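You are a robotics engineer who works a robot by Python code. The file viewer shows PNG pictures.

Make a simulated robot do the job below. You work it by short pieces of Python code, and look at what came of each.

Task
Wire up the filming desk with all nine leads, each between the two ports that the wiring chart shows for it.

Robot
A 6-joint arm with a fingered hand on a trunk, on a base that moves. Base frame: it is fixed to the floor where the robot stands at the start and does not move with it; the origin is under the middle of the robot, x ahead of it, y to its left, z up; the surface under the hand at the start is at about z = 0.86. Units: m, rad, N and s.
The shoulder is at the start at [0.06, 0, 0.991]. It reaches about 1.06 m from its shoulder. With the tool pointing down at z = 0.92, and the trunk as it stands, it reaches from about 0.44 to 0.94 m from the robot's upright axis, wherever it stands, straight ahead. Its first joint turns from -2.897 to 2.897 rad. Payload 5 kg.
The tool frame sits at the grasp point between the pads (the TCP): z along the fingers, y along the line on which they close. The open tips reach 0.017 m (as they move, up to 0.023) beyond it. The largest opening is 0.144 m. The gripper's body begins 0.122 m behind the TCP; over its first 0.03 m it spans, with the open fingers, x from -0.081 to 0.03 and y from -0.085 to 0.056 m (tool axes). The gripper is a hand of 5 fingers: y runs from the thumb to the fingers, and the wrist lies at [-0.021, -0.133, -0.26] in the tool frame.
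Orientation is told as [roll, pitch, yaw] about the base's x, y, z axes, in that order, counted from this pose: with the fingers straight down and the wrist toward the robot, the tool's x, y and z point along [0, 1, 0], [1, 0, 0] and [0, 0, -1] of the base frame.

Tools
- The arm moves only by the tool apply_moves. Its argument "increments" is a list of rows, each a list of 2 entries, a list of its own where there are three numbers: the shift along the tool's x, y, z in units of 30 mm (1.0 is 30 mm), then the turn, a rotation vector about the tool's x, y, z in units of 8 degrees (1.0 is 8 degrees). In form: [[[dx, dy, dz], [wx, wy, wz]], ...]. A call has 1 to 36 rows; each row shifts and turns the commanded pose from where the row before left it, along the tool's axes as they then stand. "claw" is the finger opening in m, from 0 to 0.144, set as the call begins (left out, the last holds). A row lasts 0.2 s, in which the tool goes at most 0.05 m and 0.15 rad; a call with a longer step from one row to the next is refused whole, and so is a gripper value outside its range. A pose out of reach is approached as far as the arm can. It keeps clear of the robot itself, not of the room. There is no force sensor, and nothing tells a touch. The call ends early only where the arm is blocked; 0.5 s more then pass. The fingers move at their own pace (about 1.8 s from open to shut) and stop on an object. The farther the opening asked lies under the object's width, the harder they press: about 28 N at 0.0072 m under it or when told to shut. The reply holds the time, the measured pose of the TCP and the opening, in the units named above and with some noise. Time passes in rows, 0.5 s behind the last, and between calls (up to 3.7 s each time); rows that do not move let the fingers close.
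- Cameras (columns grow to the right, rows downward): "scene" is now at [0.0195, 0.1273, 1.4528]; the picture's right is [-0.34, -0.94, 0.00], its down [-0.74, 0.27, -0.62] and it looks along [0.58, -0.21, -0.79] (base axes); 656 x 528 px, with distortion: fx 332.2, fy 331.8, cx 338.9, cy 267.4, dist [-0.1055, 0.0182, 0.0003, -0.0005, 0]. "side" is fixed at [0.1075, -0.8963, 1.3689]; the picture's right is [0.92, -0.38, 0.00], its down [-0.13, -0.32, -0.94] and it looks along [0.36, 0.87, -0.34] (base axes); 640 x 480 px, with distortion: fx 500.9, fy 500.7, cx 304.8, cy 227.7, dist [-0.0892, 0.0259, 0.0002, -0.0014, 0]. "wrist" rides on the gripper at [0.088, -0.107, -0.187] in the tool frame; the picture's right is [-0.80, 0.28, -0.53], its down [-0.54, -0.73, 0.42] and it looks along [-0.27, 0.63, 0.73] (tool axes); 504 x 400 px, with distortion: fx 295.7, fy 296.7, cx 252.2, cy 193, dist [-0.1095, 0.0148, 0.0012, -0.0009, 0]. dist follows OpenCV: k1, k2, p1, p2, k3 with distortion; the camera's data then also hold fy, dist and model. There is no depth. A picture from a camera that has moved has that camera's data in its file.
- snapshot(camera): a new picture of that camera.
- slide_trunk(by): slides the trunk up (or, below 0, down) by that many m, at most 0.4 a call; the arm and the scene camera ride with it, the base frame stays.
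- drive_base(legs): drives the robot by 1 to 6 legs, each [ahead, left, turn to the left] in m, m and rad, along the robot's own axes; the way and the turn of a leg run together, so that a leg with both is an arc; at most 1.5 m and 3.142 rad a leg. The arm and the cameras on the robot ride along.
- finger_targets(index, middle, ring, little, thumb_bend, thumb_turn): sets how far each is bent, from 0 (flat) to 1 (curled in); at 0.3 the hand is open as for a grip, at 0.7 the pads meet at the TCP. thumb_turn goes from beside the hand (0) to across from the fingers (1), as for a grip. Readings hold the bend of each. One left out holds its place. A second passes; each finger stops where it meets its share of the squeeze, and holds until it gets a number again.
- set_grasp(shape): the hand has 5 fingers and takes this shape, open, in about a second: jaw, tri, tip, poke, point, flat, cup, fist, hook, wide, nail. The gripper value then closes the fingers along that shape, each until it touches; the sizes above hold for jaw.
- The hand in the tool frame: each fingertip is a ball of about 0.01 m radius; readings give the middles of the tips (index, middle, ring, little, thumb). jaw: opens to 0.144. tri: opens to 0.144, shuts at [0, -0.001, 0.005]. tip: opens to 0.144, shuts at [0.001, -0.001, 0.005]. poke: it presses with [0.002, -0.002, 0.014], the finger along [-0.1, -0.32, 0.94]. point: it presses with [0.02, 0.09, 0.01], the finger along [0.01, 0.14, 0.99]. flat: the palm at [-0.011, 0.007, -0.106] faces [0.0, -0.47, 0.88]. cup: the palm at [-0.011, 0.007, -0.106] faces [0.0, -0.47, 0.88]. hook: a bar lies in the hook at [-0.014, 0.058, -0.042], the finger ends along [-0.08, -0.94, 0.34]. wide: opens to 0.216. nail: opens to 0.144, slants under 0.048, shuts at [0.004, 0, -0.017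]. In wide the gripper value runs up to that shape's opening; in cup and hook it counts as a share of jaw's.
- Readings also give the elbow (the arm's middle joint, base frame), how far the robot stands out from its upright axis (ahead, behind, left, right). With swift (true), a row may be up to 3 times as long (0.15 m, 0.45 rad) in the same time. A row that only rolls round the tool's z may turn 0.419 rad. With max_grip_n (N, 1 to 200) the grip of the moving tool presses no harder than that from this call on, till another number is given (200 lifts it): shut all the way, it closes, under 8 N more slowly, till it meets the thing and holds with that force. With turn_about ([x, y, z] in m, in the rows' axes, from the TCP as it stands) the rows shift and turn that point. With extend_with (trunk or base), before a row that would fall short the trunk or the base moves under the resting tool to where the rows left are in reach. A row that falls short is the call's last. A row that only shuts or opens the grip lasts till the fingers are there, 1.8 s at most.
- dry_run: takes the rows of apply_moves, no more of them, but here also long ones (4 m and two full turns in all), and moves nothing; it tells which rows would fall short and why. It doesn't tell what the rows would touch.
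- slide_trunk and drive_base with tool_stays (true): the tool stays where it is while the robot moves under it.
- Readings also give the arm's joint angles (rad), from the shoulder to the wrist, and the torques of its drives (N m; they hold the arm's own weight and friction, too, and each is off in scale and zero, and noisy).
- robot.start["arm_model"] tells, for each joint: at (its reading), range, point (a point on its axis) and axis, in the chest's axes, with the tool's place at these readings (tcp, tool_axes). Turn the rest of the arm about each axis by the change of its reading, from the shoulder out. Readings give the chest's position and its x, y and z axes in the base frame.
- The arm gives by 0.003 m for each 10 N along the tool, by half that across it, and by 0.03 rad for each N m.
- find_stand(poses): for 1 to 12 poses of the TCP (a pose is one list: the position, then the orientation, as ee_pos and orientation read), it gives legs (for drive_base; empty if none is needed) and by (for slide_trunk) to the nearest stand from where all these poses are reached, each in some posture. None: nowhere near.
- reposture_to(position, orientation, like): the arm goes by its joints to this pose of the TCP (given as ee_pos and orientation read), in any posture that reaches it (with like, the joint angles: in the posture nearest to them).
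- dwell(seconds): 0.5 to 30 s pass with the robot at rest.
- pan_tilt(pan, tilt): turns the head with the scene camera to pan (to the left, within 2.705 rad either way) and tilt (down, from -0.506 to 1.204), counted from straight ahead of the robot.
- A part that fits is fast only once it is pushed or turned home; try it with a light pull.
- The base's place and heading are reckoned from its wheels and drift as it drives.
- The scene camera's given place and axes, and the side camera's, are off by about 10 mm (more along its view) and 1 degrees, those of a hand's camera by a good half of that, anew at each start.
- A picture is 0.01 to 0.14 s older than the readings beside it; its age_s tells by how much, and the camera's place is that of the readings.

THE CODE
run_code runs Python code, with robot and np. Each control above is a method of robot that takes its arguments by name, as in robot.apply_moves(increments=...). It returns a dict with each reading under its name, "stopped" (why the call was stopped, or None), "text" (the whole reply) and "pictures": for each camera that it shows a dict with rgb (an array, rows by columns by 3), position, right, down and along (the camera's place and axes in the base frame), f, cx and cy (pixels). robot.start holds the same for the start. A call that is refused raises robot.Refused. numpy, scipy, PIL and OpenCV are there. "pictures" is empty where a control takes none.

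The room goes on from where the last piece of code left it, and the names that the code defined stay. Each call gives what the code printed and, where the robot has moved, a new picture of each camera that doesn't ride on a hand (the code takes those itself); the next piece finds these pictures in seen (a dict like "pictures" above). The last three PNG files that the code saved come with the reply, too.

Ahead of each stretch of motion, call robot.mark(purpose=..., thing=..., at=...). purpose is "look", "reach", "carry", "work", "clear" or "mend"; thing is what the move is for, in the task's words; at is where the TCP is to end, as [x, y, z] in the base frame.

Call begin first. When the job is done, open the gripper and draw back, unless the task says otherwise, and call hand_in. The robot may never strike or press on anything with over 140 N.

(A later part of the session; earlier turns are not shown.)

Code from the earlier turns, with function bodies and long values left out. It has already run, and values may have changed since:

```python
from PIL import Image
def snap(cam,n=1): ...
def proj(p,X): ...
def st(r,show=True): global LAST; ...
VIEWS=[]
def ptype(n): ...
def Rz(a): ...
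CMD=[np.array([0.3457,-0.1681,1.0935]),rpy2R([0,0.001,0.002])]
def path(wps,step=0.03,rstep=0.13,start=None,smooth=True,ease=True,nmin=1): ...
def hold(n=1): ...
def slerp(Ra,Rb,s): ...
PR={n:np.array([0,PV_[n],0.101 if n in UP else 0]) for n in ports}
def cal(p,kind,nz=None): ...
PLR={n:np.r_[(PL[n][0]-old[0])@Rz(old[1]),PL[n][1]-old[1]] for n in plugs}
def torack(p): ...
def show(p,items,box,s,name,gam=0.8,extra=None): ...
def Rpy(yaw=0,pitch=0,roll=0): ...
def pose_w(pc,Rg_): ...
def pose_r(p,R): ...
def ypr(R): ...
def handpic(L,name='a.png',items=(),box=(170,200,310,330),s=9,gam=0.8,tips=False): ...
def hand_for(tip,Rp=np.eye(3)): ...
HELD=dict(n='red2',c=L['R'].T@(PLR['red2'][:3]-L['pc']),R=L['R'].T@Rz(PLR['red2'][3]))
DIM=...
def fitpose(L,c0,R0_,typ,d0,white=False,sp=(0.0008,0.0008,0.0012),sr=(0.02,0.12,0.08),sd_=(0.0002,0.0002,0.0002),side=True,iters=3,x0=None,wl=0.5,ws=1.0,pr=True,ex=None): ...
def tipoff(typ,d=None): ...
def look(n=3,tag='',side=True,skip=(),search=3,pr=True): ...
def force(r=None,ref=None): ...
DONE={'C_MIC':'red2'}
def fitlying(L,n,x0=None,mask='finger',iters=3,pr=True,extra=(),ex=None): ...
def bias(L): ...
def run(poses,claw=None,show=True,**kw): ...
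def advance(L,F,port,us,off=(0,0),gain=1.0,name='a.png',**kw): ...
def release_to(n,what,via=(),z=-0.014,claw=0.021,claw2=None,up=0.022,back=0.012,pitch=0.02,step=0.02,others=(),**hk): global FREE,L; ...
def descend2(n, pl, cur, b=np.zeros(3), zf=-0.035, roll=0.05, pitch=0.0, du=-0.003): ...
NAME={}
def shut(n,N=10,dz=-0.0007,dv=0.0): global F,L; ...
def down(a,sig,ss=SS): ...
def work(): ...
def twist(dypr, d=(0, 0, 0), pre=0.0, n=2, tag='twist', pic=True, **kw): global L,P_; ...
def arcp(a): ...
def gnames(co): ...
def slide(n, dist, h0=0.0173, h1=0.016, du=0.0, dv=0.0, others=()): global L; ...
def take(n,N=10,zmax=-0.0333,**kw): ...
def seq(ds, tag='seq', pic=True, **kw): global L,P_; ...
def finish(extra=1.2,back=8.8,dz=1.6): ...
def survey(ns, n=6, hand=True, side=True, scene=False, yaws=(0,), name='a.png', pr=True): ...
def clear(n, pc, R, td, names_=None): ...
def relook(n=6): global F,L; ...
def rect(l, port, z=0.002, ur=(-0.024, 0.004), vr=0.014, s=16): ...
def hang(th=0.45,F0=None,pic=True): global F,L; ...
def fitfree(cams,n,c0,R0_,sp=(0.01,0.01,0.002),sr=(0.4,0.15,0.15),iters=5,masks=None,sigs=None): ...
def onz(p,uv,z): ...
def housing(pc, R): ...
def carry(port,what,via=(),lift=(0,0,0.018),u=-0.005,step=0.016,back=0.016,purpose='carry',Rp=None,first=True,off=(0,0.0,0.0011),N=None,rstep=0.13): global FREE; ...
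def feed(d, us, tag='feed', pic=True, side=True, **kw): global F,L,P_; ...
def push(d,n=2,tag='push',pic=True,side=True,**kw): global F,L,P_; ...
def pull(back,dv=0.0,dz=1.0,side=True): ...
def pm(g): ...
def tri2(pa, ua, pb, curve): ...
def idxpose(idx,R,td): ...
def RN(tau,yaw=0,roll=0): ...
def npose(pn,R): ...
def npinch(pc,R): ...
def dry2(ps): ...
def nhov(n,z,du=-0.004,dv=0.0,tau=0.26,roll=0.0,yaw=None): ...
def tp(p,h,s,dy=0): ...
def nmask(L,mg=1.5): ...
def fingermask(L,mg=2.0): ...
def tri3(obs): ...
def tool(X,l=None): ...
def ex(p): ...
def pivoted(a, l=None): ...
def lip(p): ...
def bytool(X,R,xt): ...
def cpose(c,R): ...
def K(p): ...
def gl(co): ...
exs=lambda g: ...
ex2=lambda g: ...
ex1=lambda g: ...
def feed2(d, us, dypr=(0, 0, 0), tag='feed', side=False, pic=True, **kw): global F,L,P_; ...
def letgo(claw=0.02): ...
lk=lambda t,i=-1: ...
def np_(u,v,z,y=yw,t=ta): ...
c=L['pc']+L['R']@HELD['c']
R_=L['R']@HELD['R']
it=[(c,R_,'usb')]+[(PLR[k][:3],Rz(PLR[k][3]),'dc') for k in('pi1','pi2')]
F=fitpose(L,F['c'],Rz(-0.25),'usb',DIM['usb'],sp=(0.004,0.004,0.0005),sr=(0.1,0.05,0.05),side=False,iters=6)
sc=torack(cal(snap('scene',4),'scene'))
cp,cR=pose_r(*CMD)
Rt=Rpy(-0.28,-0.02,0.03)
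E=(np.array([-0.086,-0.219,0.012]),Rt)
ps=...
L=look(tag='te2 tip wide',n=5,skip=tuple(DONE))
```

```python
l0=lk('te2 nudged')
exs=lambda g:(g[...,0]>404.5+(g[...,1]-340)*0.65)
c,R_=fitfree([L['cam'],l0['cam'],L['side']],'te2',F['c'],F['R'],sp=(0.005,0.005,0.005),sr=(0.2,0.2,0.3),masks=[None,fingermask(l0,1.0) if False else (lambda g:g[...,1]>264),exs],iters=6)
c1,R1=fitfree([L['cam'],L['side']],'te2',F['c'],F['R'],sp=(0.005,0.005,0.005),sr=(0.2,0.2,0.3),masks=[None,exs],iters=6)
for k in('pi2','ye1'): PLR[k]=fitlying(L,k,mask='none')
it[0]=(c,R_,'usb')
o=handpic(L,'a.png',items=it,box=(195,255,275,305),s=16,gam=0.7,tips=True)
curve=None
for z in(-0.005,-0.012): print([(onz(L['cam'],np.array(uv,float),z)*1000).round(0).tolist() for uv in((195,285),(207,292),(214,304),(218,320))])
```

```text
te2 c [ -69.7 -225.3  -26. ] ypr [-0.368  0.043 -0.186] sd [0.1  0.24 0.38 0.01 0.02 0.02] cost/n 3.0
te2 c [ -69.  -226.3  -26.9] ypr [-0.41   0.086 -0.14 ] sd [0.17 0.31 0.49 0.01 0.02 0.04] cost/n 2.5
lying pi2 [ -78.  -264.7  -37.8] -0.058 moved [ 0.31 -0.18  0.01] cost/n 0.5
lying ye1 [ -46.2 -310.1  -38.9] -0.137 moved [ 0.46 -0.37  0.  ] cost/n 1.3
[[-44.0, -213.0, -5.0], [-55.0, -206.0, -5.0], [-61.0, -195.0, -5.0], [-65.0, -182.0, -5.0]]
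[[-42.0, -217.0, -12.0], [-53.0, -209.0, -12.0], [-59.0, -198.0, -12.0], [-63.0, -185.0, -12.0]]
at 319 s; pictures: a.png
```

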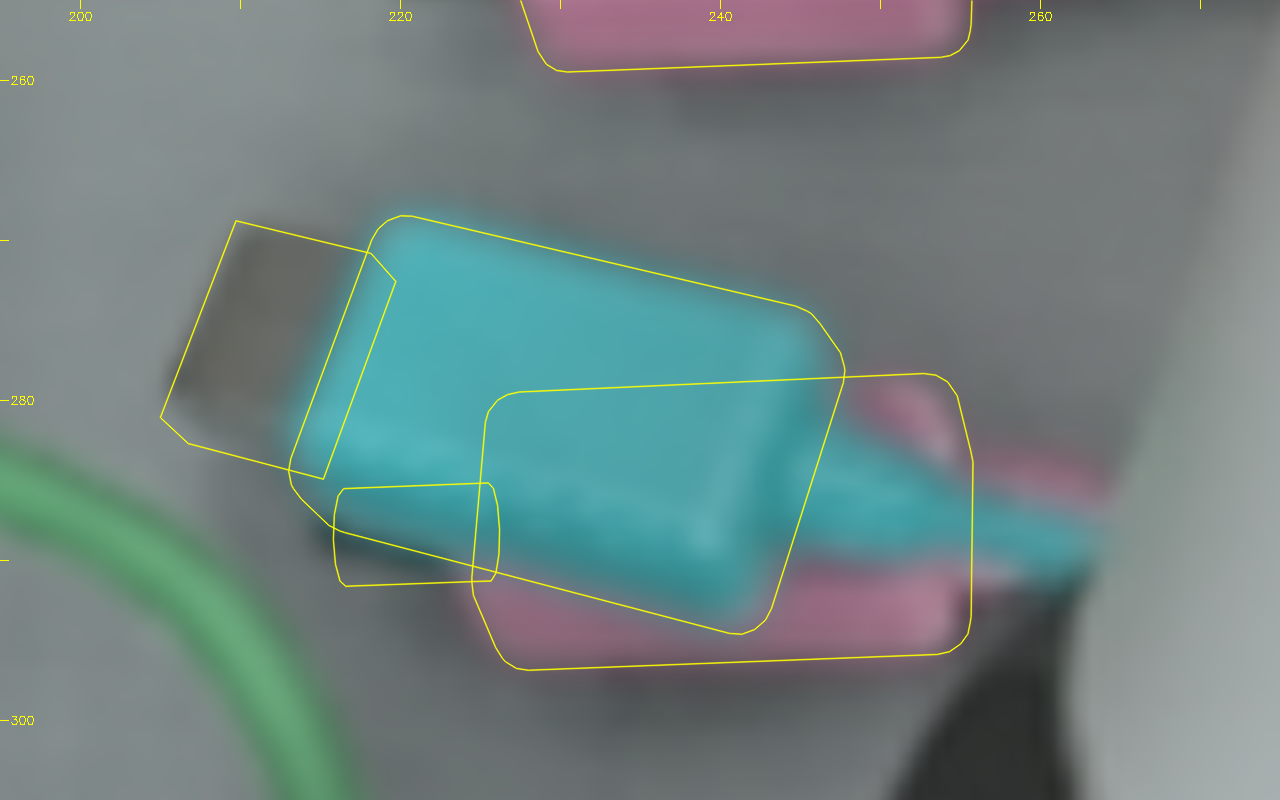

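```python
c=np.array([-0.0695,-0.2257,-0.0265]);R_=Rpy(-0.37,0.03,-0.08);it[0]=(c,R_,'usb')
Rt=Rpy(-0.345,-0.035,-0.02);pg=c-Rt@[0.0055,-0.0015,0.0004]+[-0.0005,0.0012,0.0006]
robot.mark(purpose='reach',thing=NAME['te2']+' (deeper grip)',at=pose_w(pg,Rt)[0].tolist())
bk=Rz(-0.35)@[-0.011,0,0]
ps=path([pose_w(np.r_[(pg+bk)[:2],0.004],Rt)],step=0.01,nmin=7)
ps+=path([pose_w(pg+bk+[0,0,0.007],Rt),pose_w(pg+[0,0,0.0005],Rt)],step=0.007,start=ps[-1])+[pose_w(pg,Rt)]
print(len(ps))
run(ps,claw=0.029,max_grip_n=20,show=False);FREE=LAST
L=look(tag='te2 tip open',n=4,skip=tuple(DONE));print((L['tips']*1000).round(1).tolist())
F=fitpose(L,c,R_,'usb',DIM['usb'],sp=(0.003,0.003,0.001),sr=(0.06,0.05,0.08),side=False,iters=5,wl=1,sd_=(0.00005,)*3)
print('tips in plug frame',(((L['tips']-F['c'])@F['R'])*1000).round(1).tolist())
o=handpic(L,'a.png',items=[(F['c'],F['R'],'usb')]+it[1:],box=(195,205,295,305),s=11,gam=0.7,tips=True)
show(L['side'],it,(380,325,450,375),20,'c.png',0.5);
```

```text
15
look te2 tip open 2 ports; pinch [ -74.1 -221.9  -26.5] ypr [-0.34  -0.032 -0.021] | vs cmd [ 0.5 -0.6 -0. ] [0.005 0.003 0.   ] tipdist 52.5
[[-82.1, -245.5, -24.5], [-63.9, -196.4, -27.8]]
fit c [ -68.6 -224.7  -24.8] ypr [-0.424  0.053  0.009] TIP [ -48. -234.  -26.] d [0.9 0.7 1.8] [-0.052  0.028  0.091] [-0. -0. -0.] cost 239.7 sd [0.14 0.4  0.54 0.01 0.02 0.02]
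tips in plug frame [[-3.7, -24.6, 0.3], [-7.2, 27.7, -3.7]]
at 322 s; pictures: scene, side, a.png, c.png
```

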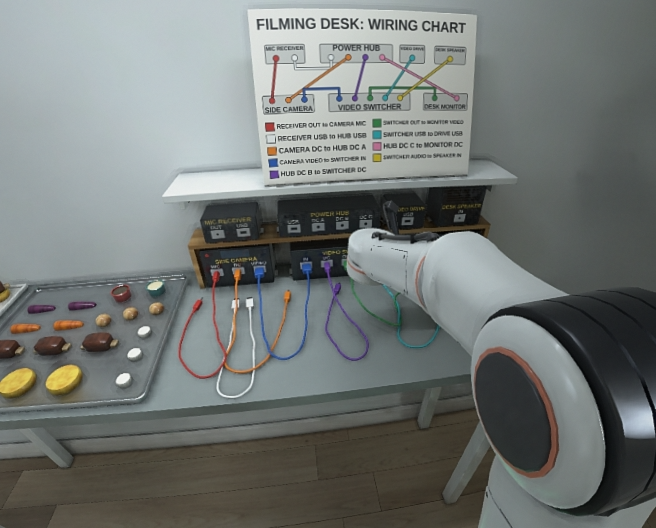

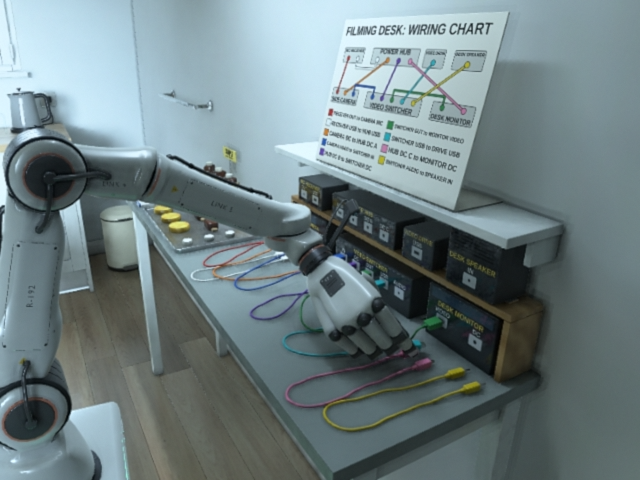

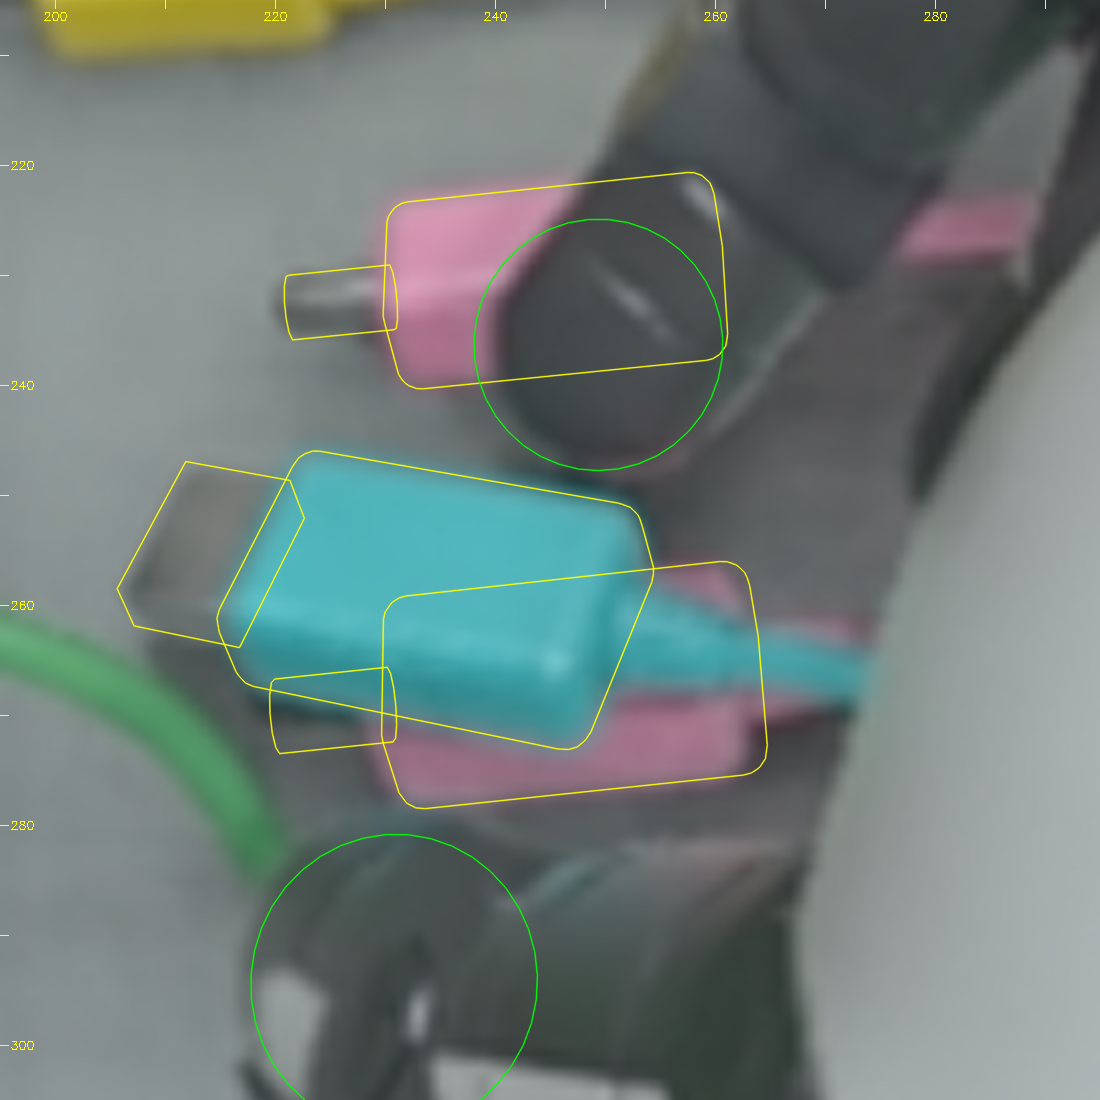

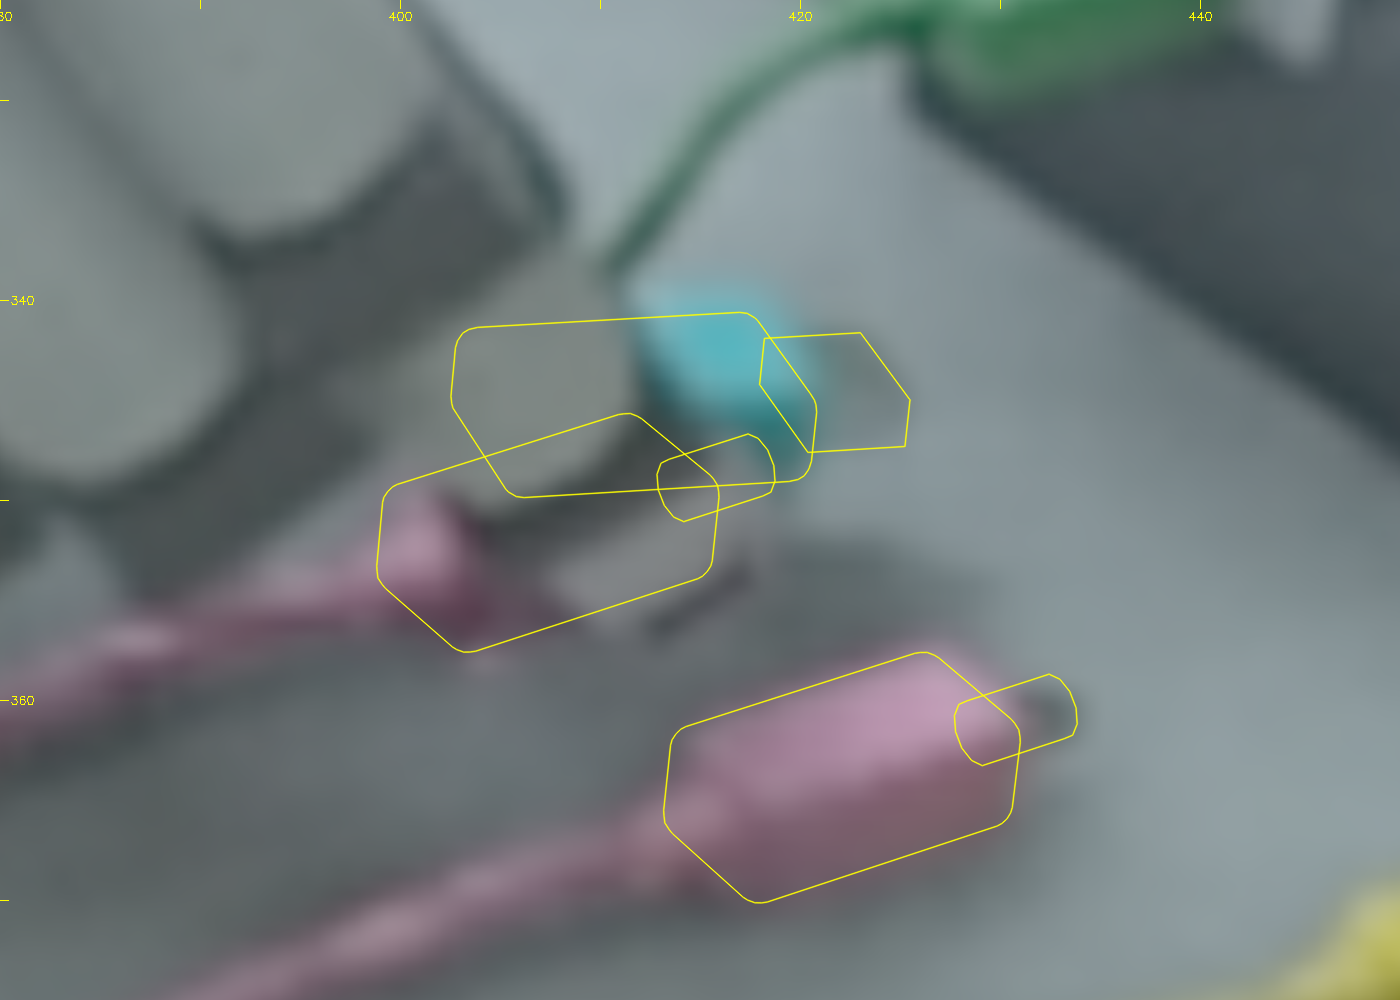

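```python
l1=lk('te2 tip wide')
exs2=lambda g:(g[...,0]<413+(g[...,1]-341)*0.55)
c,R_=fitfree([L['cam'],l1['cam'],l1['side'],L['side']],'te2',c,R_,sp=(0.005,0.005,0.005),sr=(0.2,0.2,0.3),masks=[fingermask(L,1.0),None,exs,exs2],iters=6)
it[0]=(c,R_,'usb')
print('tips in plug frame',(((L['tips']-c)@R_)*1000).round(1).tolist())
o=handpic(L,'a.png',items=it[:1],box=(195,225,285,295),s=12,gam=0.7,tips=True)
Image.fromarray(np.vstack([show(l['side'],it[:2],(392,332,432,358),26,None,0.5) for l in(l1,L)])).save('c.png')
```

```text
te2 c [ -68.7 -226.1  -26.5] ypr [-0.388  0.01  -0.03 ] sd [0.08 0.17 0.23 0.01 0.01 0.02] cost/n 3.6
tips in plug frame [[-5.0, -23.1, 1.3], [-6.8, 29.4, -0.5]]
at 322 s; pictures: a.png, c.png
```

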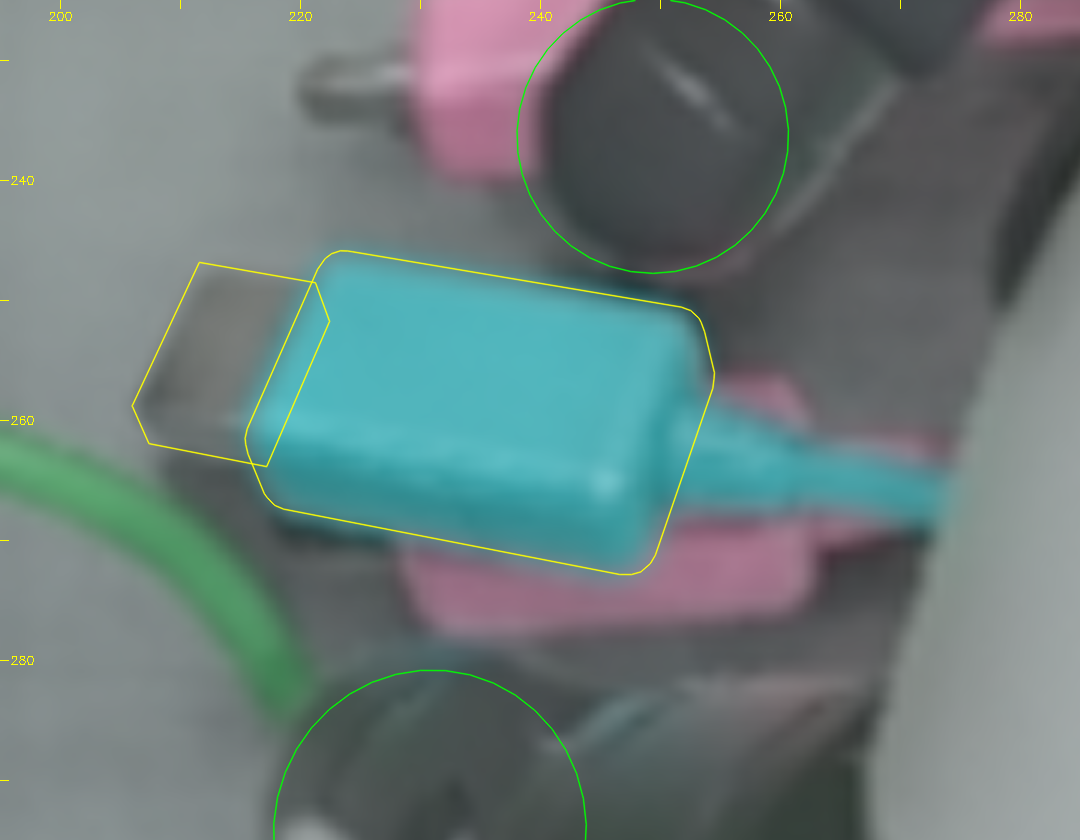

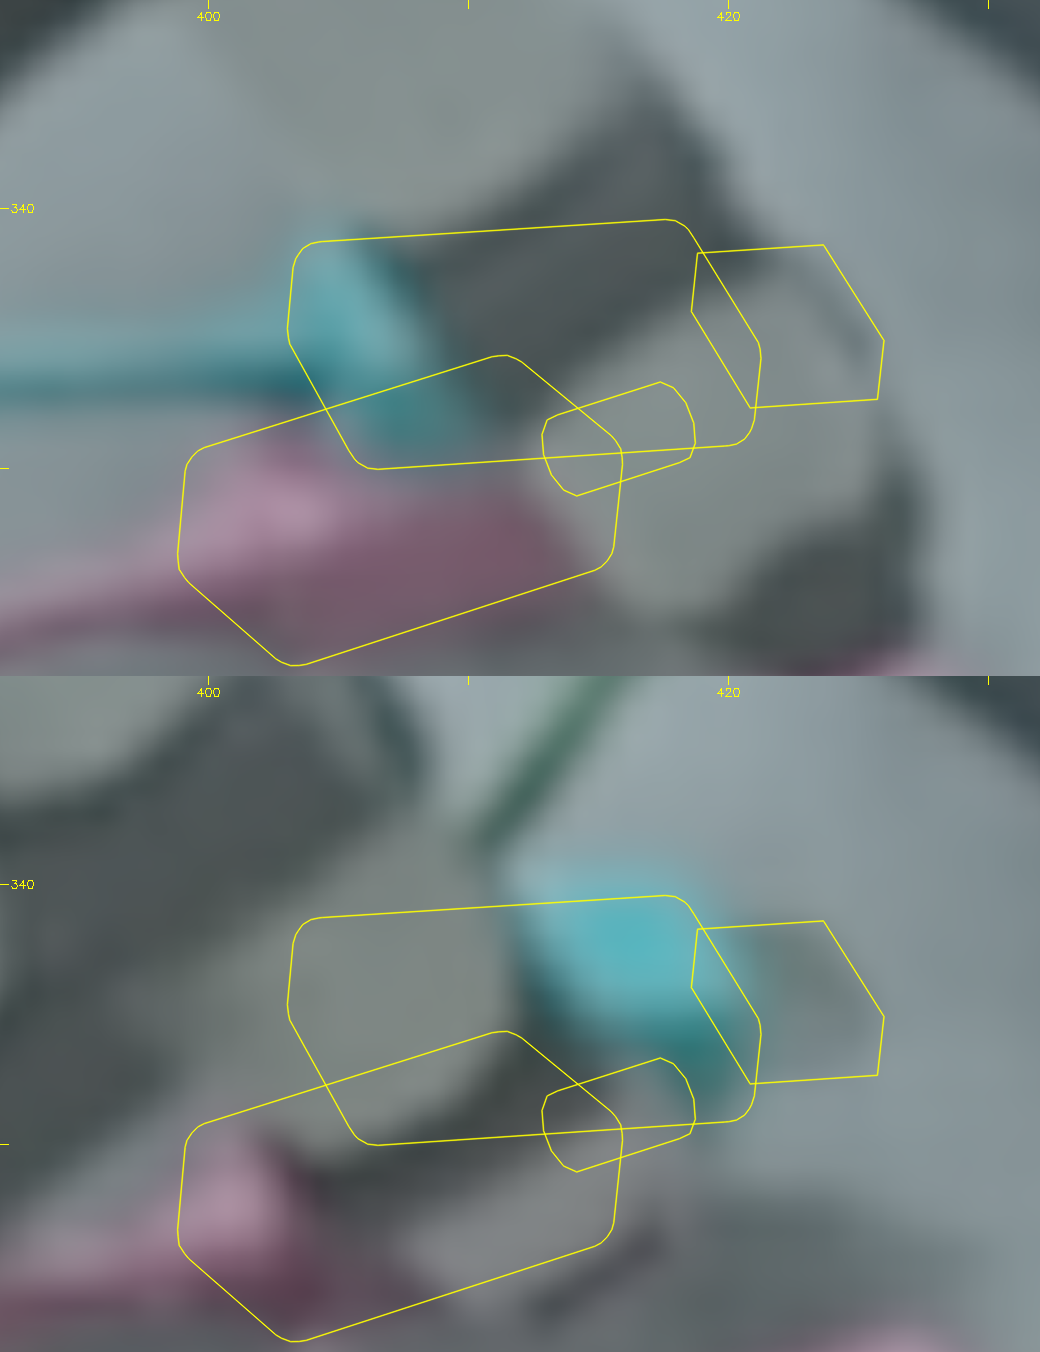

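```python
run(hold(1),claw=0.0,max_grip_n=10,show=False)
L=look(tag='te2 tip shut',n=5,skip=tuple(DONE));print(force(),(L['tips']*1000).round(1).tolist(),LAST['gripper_width'])
exs2=lambda g:(g[...,0]<413+(g[...,1]-341)*0.55)
c,R_=fitfree([L['cam'],L['side']],'te2',c,R_,sp=(0.003,0.003,0.0005),sr=(0.1,0.03,0.05),masks=[fingermask(L,1.0),exs2],iters=6)
it[0]=(c,R_,'usb')
print('tips in plug frame',(((L['tips']-c)@R_)*1000).round(1).tolist())
o=handpic(L,'a.png',items=it[:1],box=(195,225,285,295),s=12,gam=0.7,tips=True)
show(L['side'],it[:2],(392,332,432,358),26,'c.png',0.5)
HELD.clear();HELD.update(n='te2',c=L['R'].T@(c-L['pc']),R=L['R'].T@R_,d=np.array(DIM['usb']));HELD['c0']=HELD['c'];HELD['R0']=HELD['R'];print((HELD['c']*1000).round(1),ypr(HELD['R']).round(3))
pc_,Rh_=hand_for(PR['D_USB']+[-0.005,0,0]);print(pc_*1000,ypr(Rh_),housing(pc_,Rh_),housing(pc_+[0.02,0,0],Rh_))
dry2(path([pose_w(np.array([-0.10,-0.20,0.02]),L['R']),pose_w(np.array([-0.08,-0.15,0.09]),Rh_),pose_w(pc_,Rh_),pose_w(pc_+[0.02,0,0],Rh_)],step=0.02))
```

```text
look te2 tip shut 2 ports; pinch [ -74.6 -221.7  -26.4] ypr [-0.34  -0.034 -0.022] | vs cmd [ 0.1 -0.4  0.1] [ 0.005  0.001 -0.002] tipdist 32.2
[-0.6  1.1  0.4] [[-78.9, -236.7, -25.4], [-68.2, -206.6, -28.6]] 0.0075
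te2 c [ -67.  -223.1  -26.1] ypr [-0.368  0.007 -0.028] sd [0.13 0.3  0.36 0.01 0.02 0.03] cost/n 3.5
tips in plug frame [[-6.1, -17.0, 0.2], [-7.0, 15.1, -2.2]]
[7.6 1.2 0.1] [-0.027  0.042 -0.007]
[ -35.2663 -141.3672  100.5488] [ 0.0271 -0.0421  0.0054] 100.2 89.4
every row is in reach
at 335 s; pictures: scene, side, a.png, c.png
```

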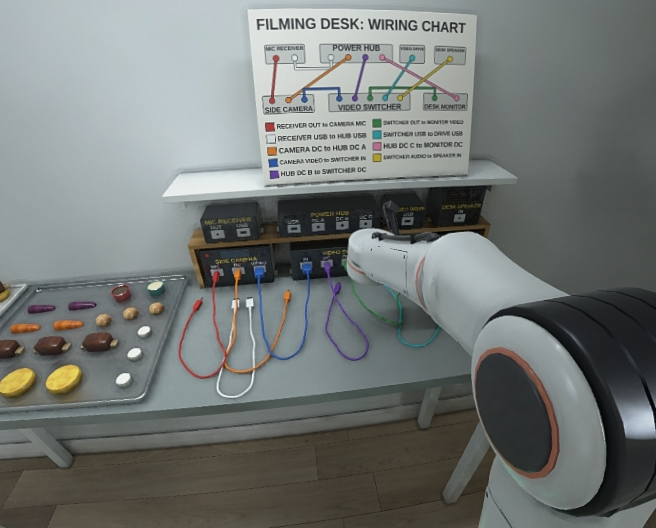

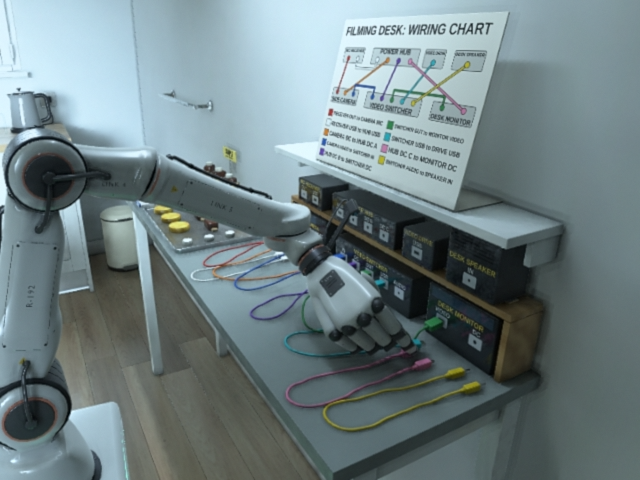

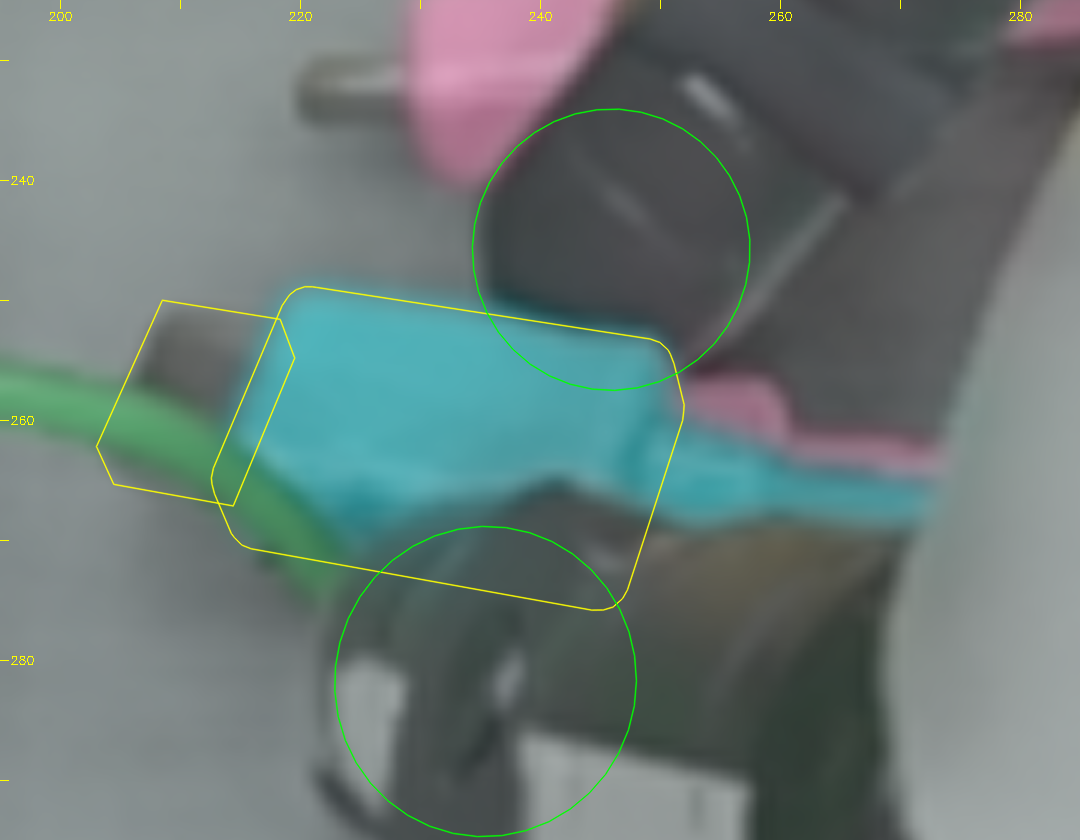

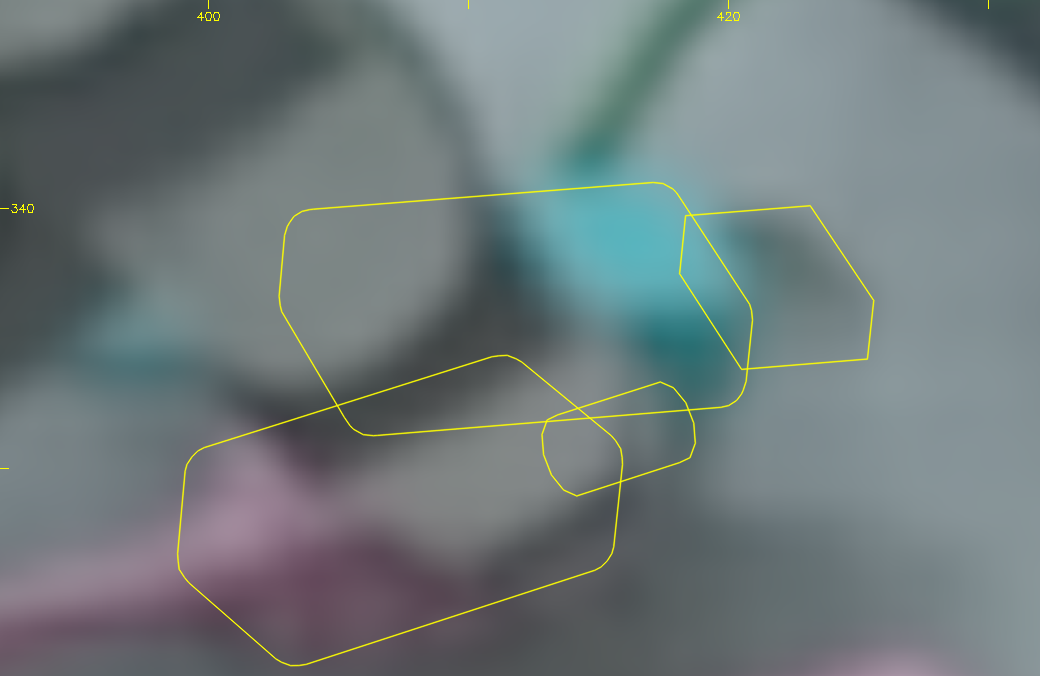

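```python
CUR=('te2','D_USB')
L,F=carry('D_USB','teal lead to DRIVE USB',lift=(-0.017,0.001,0.014),via=((-0.103,-0.208,0.022),(-0.085,-0.16,0.088)),Rp=Rpy(-0.015,0,0),N=20,off=(0,0.001,0.0009),step=0.018)
```

```text
rows 18 camera gap 48.0
look te2 pre 2 ports; pinch [ -34.5 -140.1  100.6] ypr [ 0.017 -0.042  0.004] | vs cmd [ 0.7 -0.2 -0.8] [ 0.005  0.001 -0.001] tipdist 31.1
['S_IN', 'W_AUD']
fit c [ -28.  -138.9  100.8] ypr [-0.011  0.123 -0.046] TIP [  -5.5 -139.1   98. ] d [-0.5  0.1 -0.1] [-0.001  0.123 -0.045] [-0.2  0.1  0. ] cost 40.4 sd [0.34 0.26 0.52 0.01 0.02 0.04]
in hand [ 6.6  1.1 -0.2] [-0.029  0.165 -0.051] tip by table calibration [-4.3  1.   0.1] tip by picture [-5.5  0.9 -3. ]
at 340 s; pictures: scene, side, a.png
```

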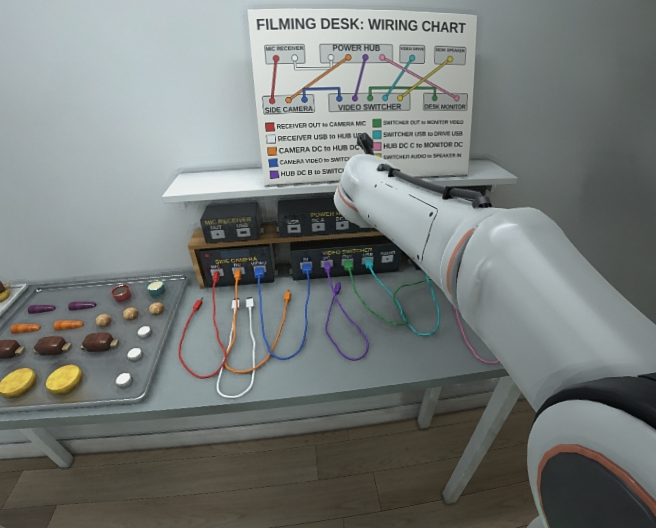

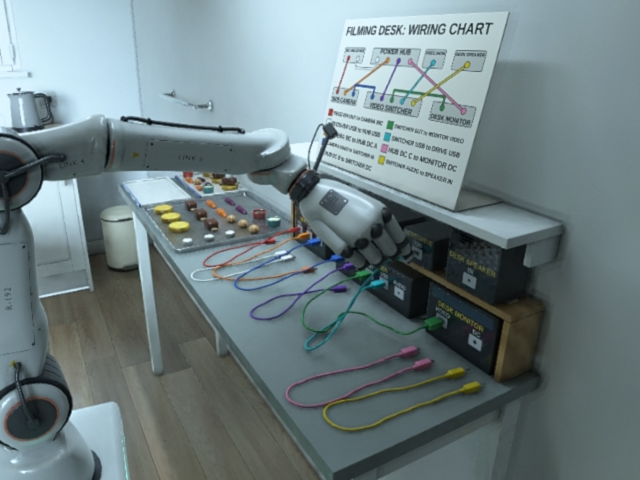

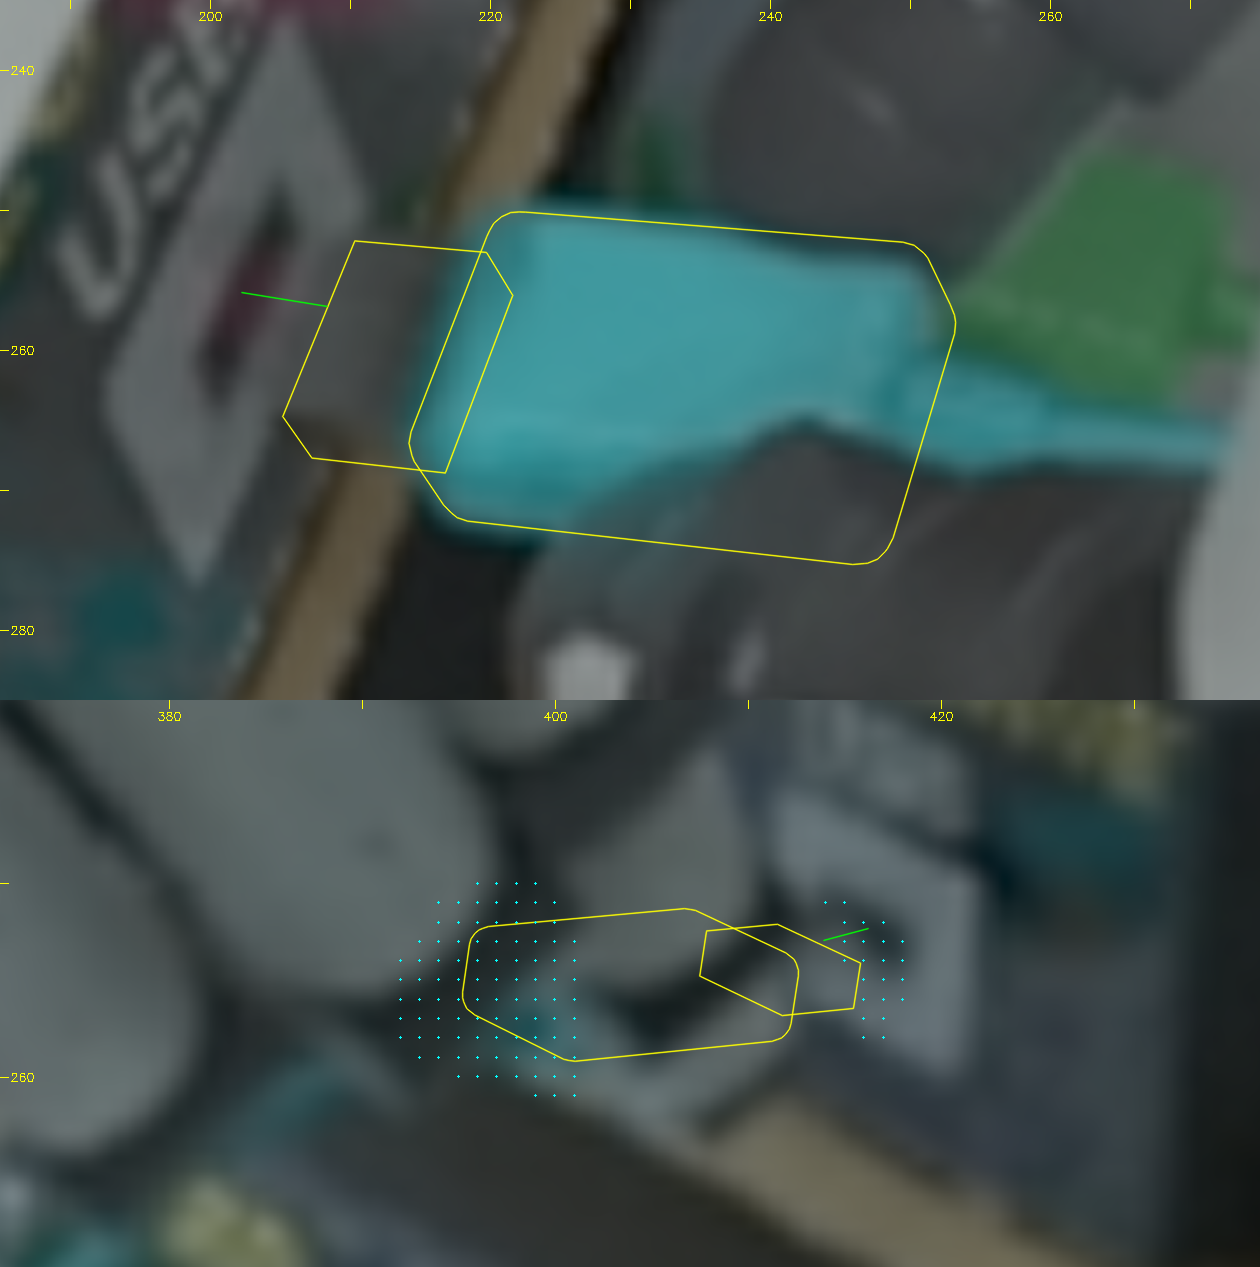

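```python
L=look(tag='te2 pre2',n=8,skip=tuple(DONE));print(list(VIEWS[L['i']]['ob']))
l0=lk('te2 tip shut')
def inh(l,c_=None,R_=None): return (l['pc']+l['R']@(HELD['c0'] if c_ is None else c_),l['R']@(HELD['R0'] if R_ is None else R_),ptype(HELD['n']))
def nrm(l,k): 
    p=dict(l['cam']);p['rgb']=np.clip(p['rgb']*k,0,255);return p
box=(190,238,280,282)
o=[show(nrm(l0,1.0),[inh(l0)],box,14,None,0.8),show(nrm(L,1.5),[inh(L)],box,14,None,0.8)]
Image.fromarray(np.vstack(o)).save('a.png')
c,R_,_=inh(L);print('tip',((c+R_@tipoff('usb')-PR['D_USB'])*1000).round(1),ypr(R_).round(3))
c0=proj(L['side'],c)[0];p=dict(L['side']);p['rgb']=np.clip(p['rgb']*1.6,0,255)
show(p,[inh(L)],(c0[0]-22,c0[1]-14,c0[0]+22,c0[1]+14),28,'b.png',0.8);
```

```text
look te2 pre2 2 ports; pinch [ -34.5 -140.1  100.6] ypr [ 0.017 -0.042  0.004] | vs cmd [ 0.7 -0.2 -0.8] [ 0.005  0.001 -0.001] tipdist 31.1
['S_IN', 'W_AUD']
tip [-4.3  1.   0.1] [-0.01   0.001 -0.001]
at 340 s; pictures: a.png, b.png
```

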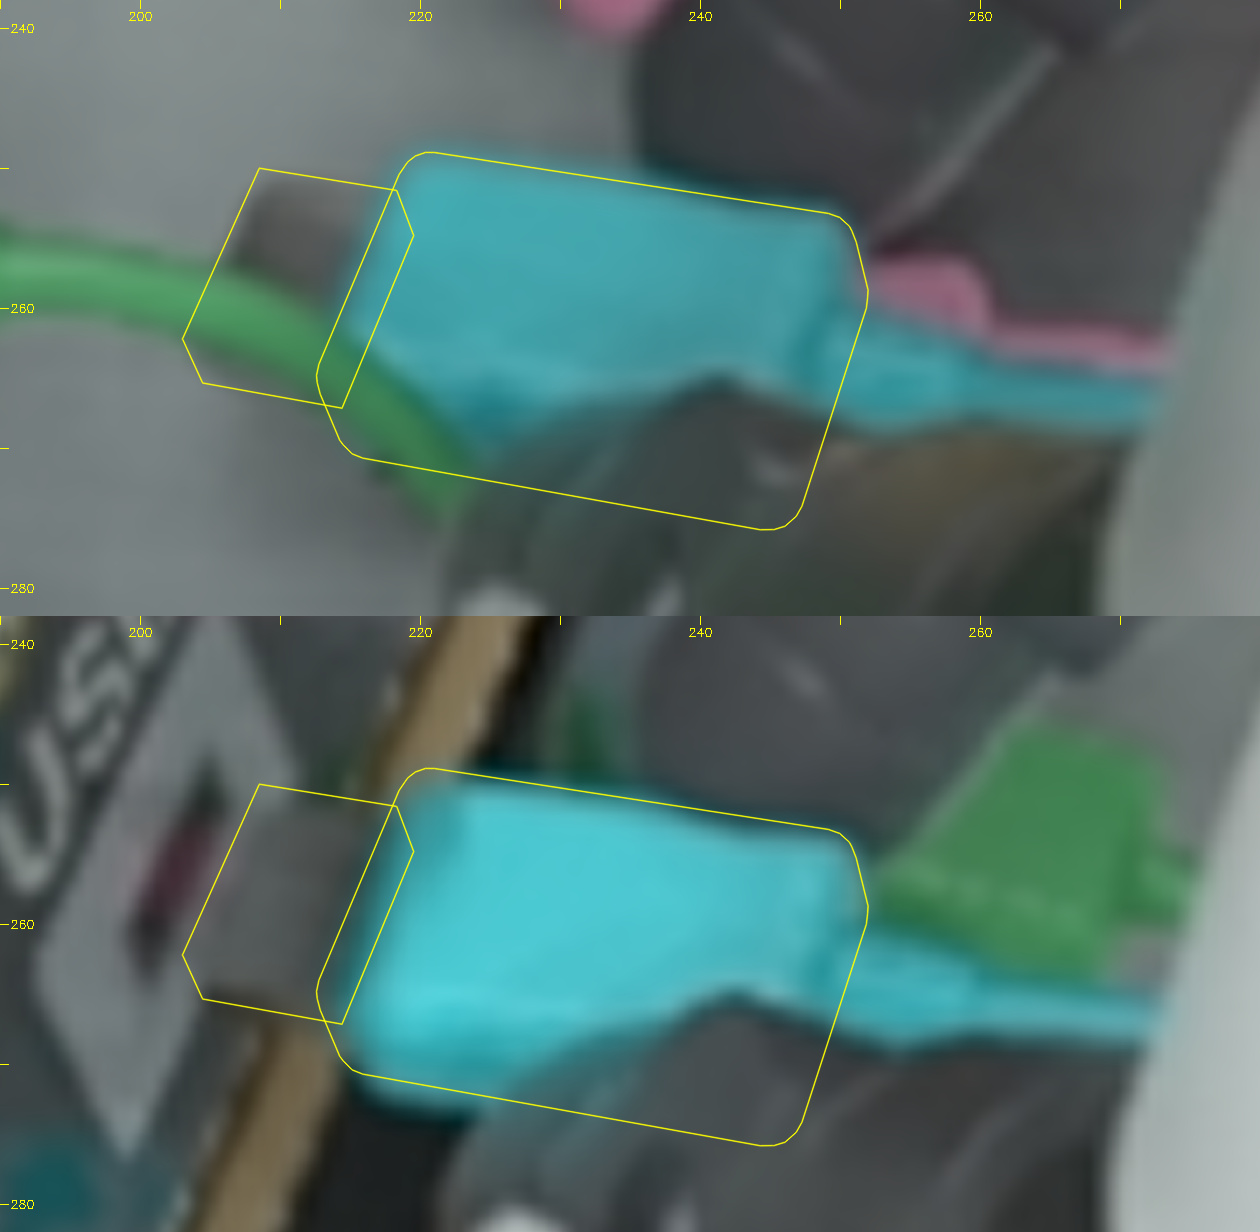

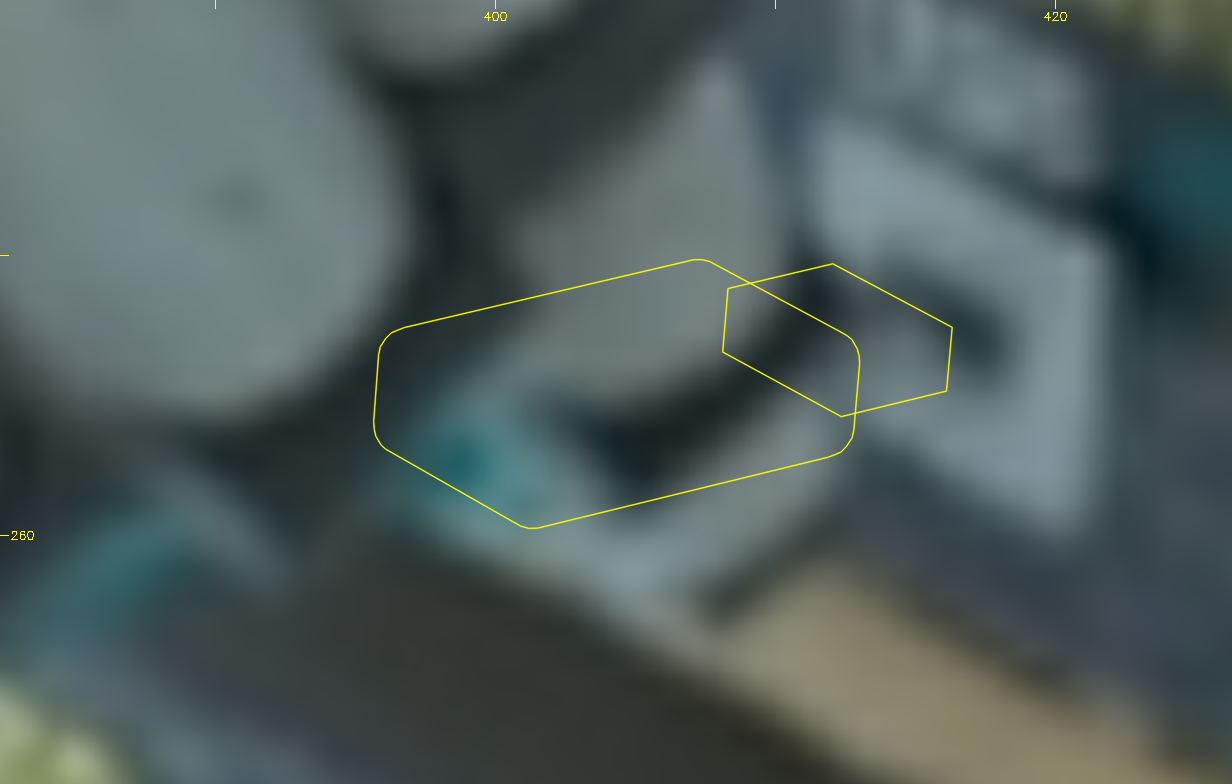

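```python
def sidediff(L,port,items,refs,h=9,s=36,name='b.png'):
    ref=np.mean([l['side']['rgb'] for l in refs],0);c0=proj(L['side'],PR[port])[0];box=(c0[0]-h*1.3,c0[1]-h*0.8,c0[0]+h*0.7,c0[1]+h*0.8)
    y0,x0=int(c0[1]),int(c0[0]);cur=L['side']['rgb']
    k=np.median(cur[y0-3:y0+5,x0+3:x0+6].mean(2)/ref[y0-3:y0+5,x0+3:x0+6].mean(2));out=[]
    for im in(ref*k*1.7,cur*1.7,np.repeat(np.clip(cur.mean(2)/(ref.mean(2)*k),0,2)[...,None],3,2)*170):
        p=dict(L['side']);p['rgb']=np.clip(im,0,255);out.append(show(p,items,box,s,None,1.0))
    Image.fromarray(np.vstack([np.hstack(out[:2]),np.hstack([out[2],show(p,[],box,s,None,1.0)])])).save(name)
cA=inh(L);Q=Rz(0.035);pv=L['pc']+[-0.0008,0.0005,0];cB=(pv+Q@(cA[0]-L['pc']),Q@cA[1],'usb')
print('tip B',((cB[0]+cB[1]@tipoff('usb')-PR['D_USB'])*1000).round(1))
sidediff(L,'D_USB',[cB],[lk('te1 pull'),lk('te1 push'),lk('te1 feed'),lk('te1 pre')])
Image.fromarray(np.vstack([show(nrm(L,1.5),[x],box,14,None,0.8) for x in(cB,(F['c'],F['R'],'usb'))])).save('a.png')
```

```text
tip B [-5.1  2.5  0.1]
at 340 s; pictures: b.png, a.png
```

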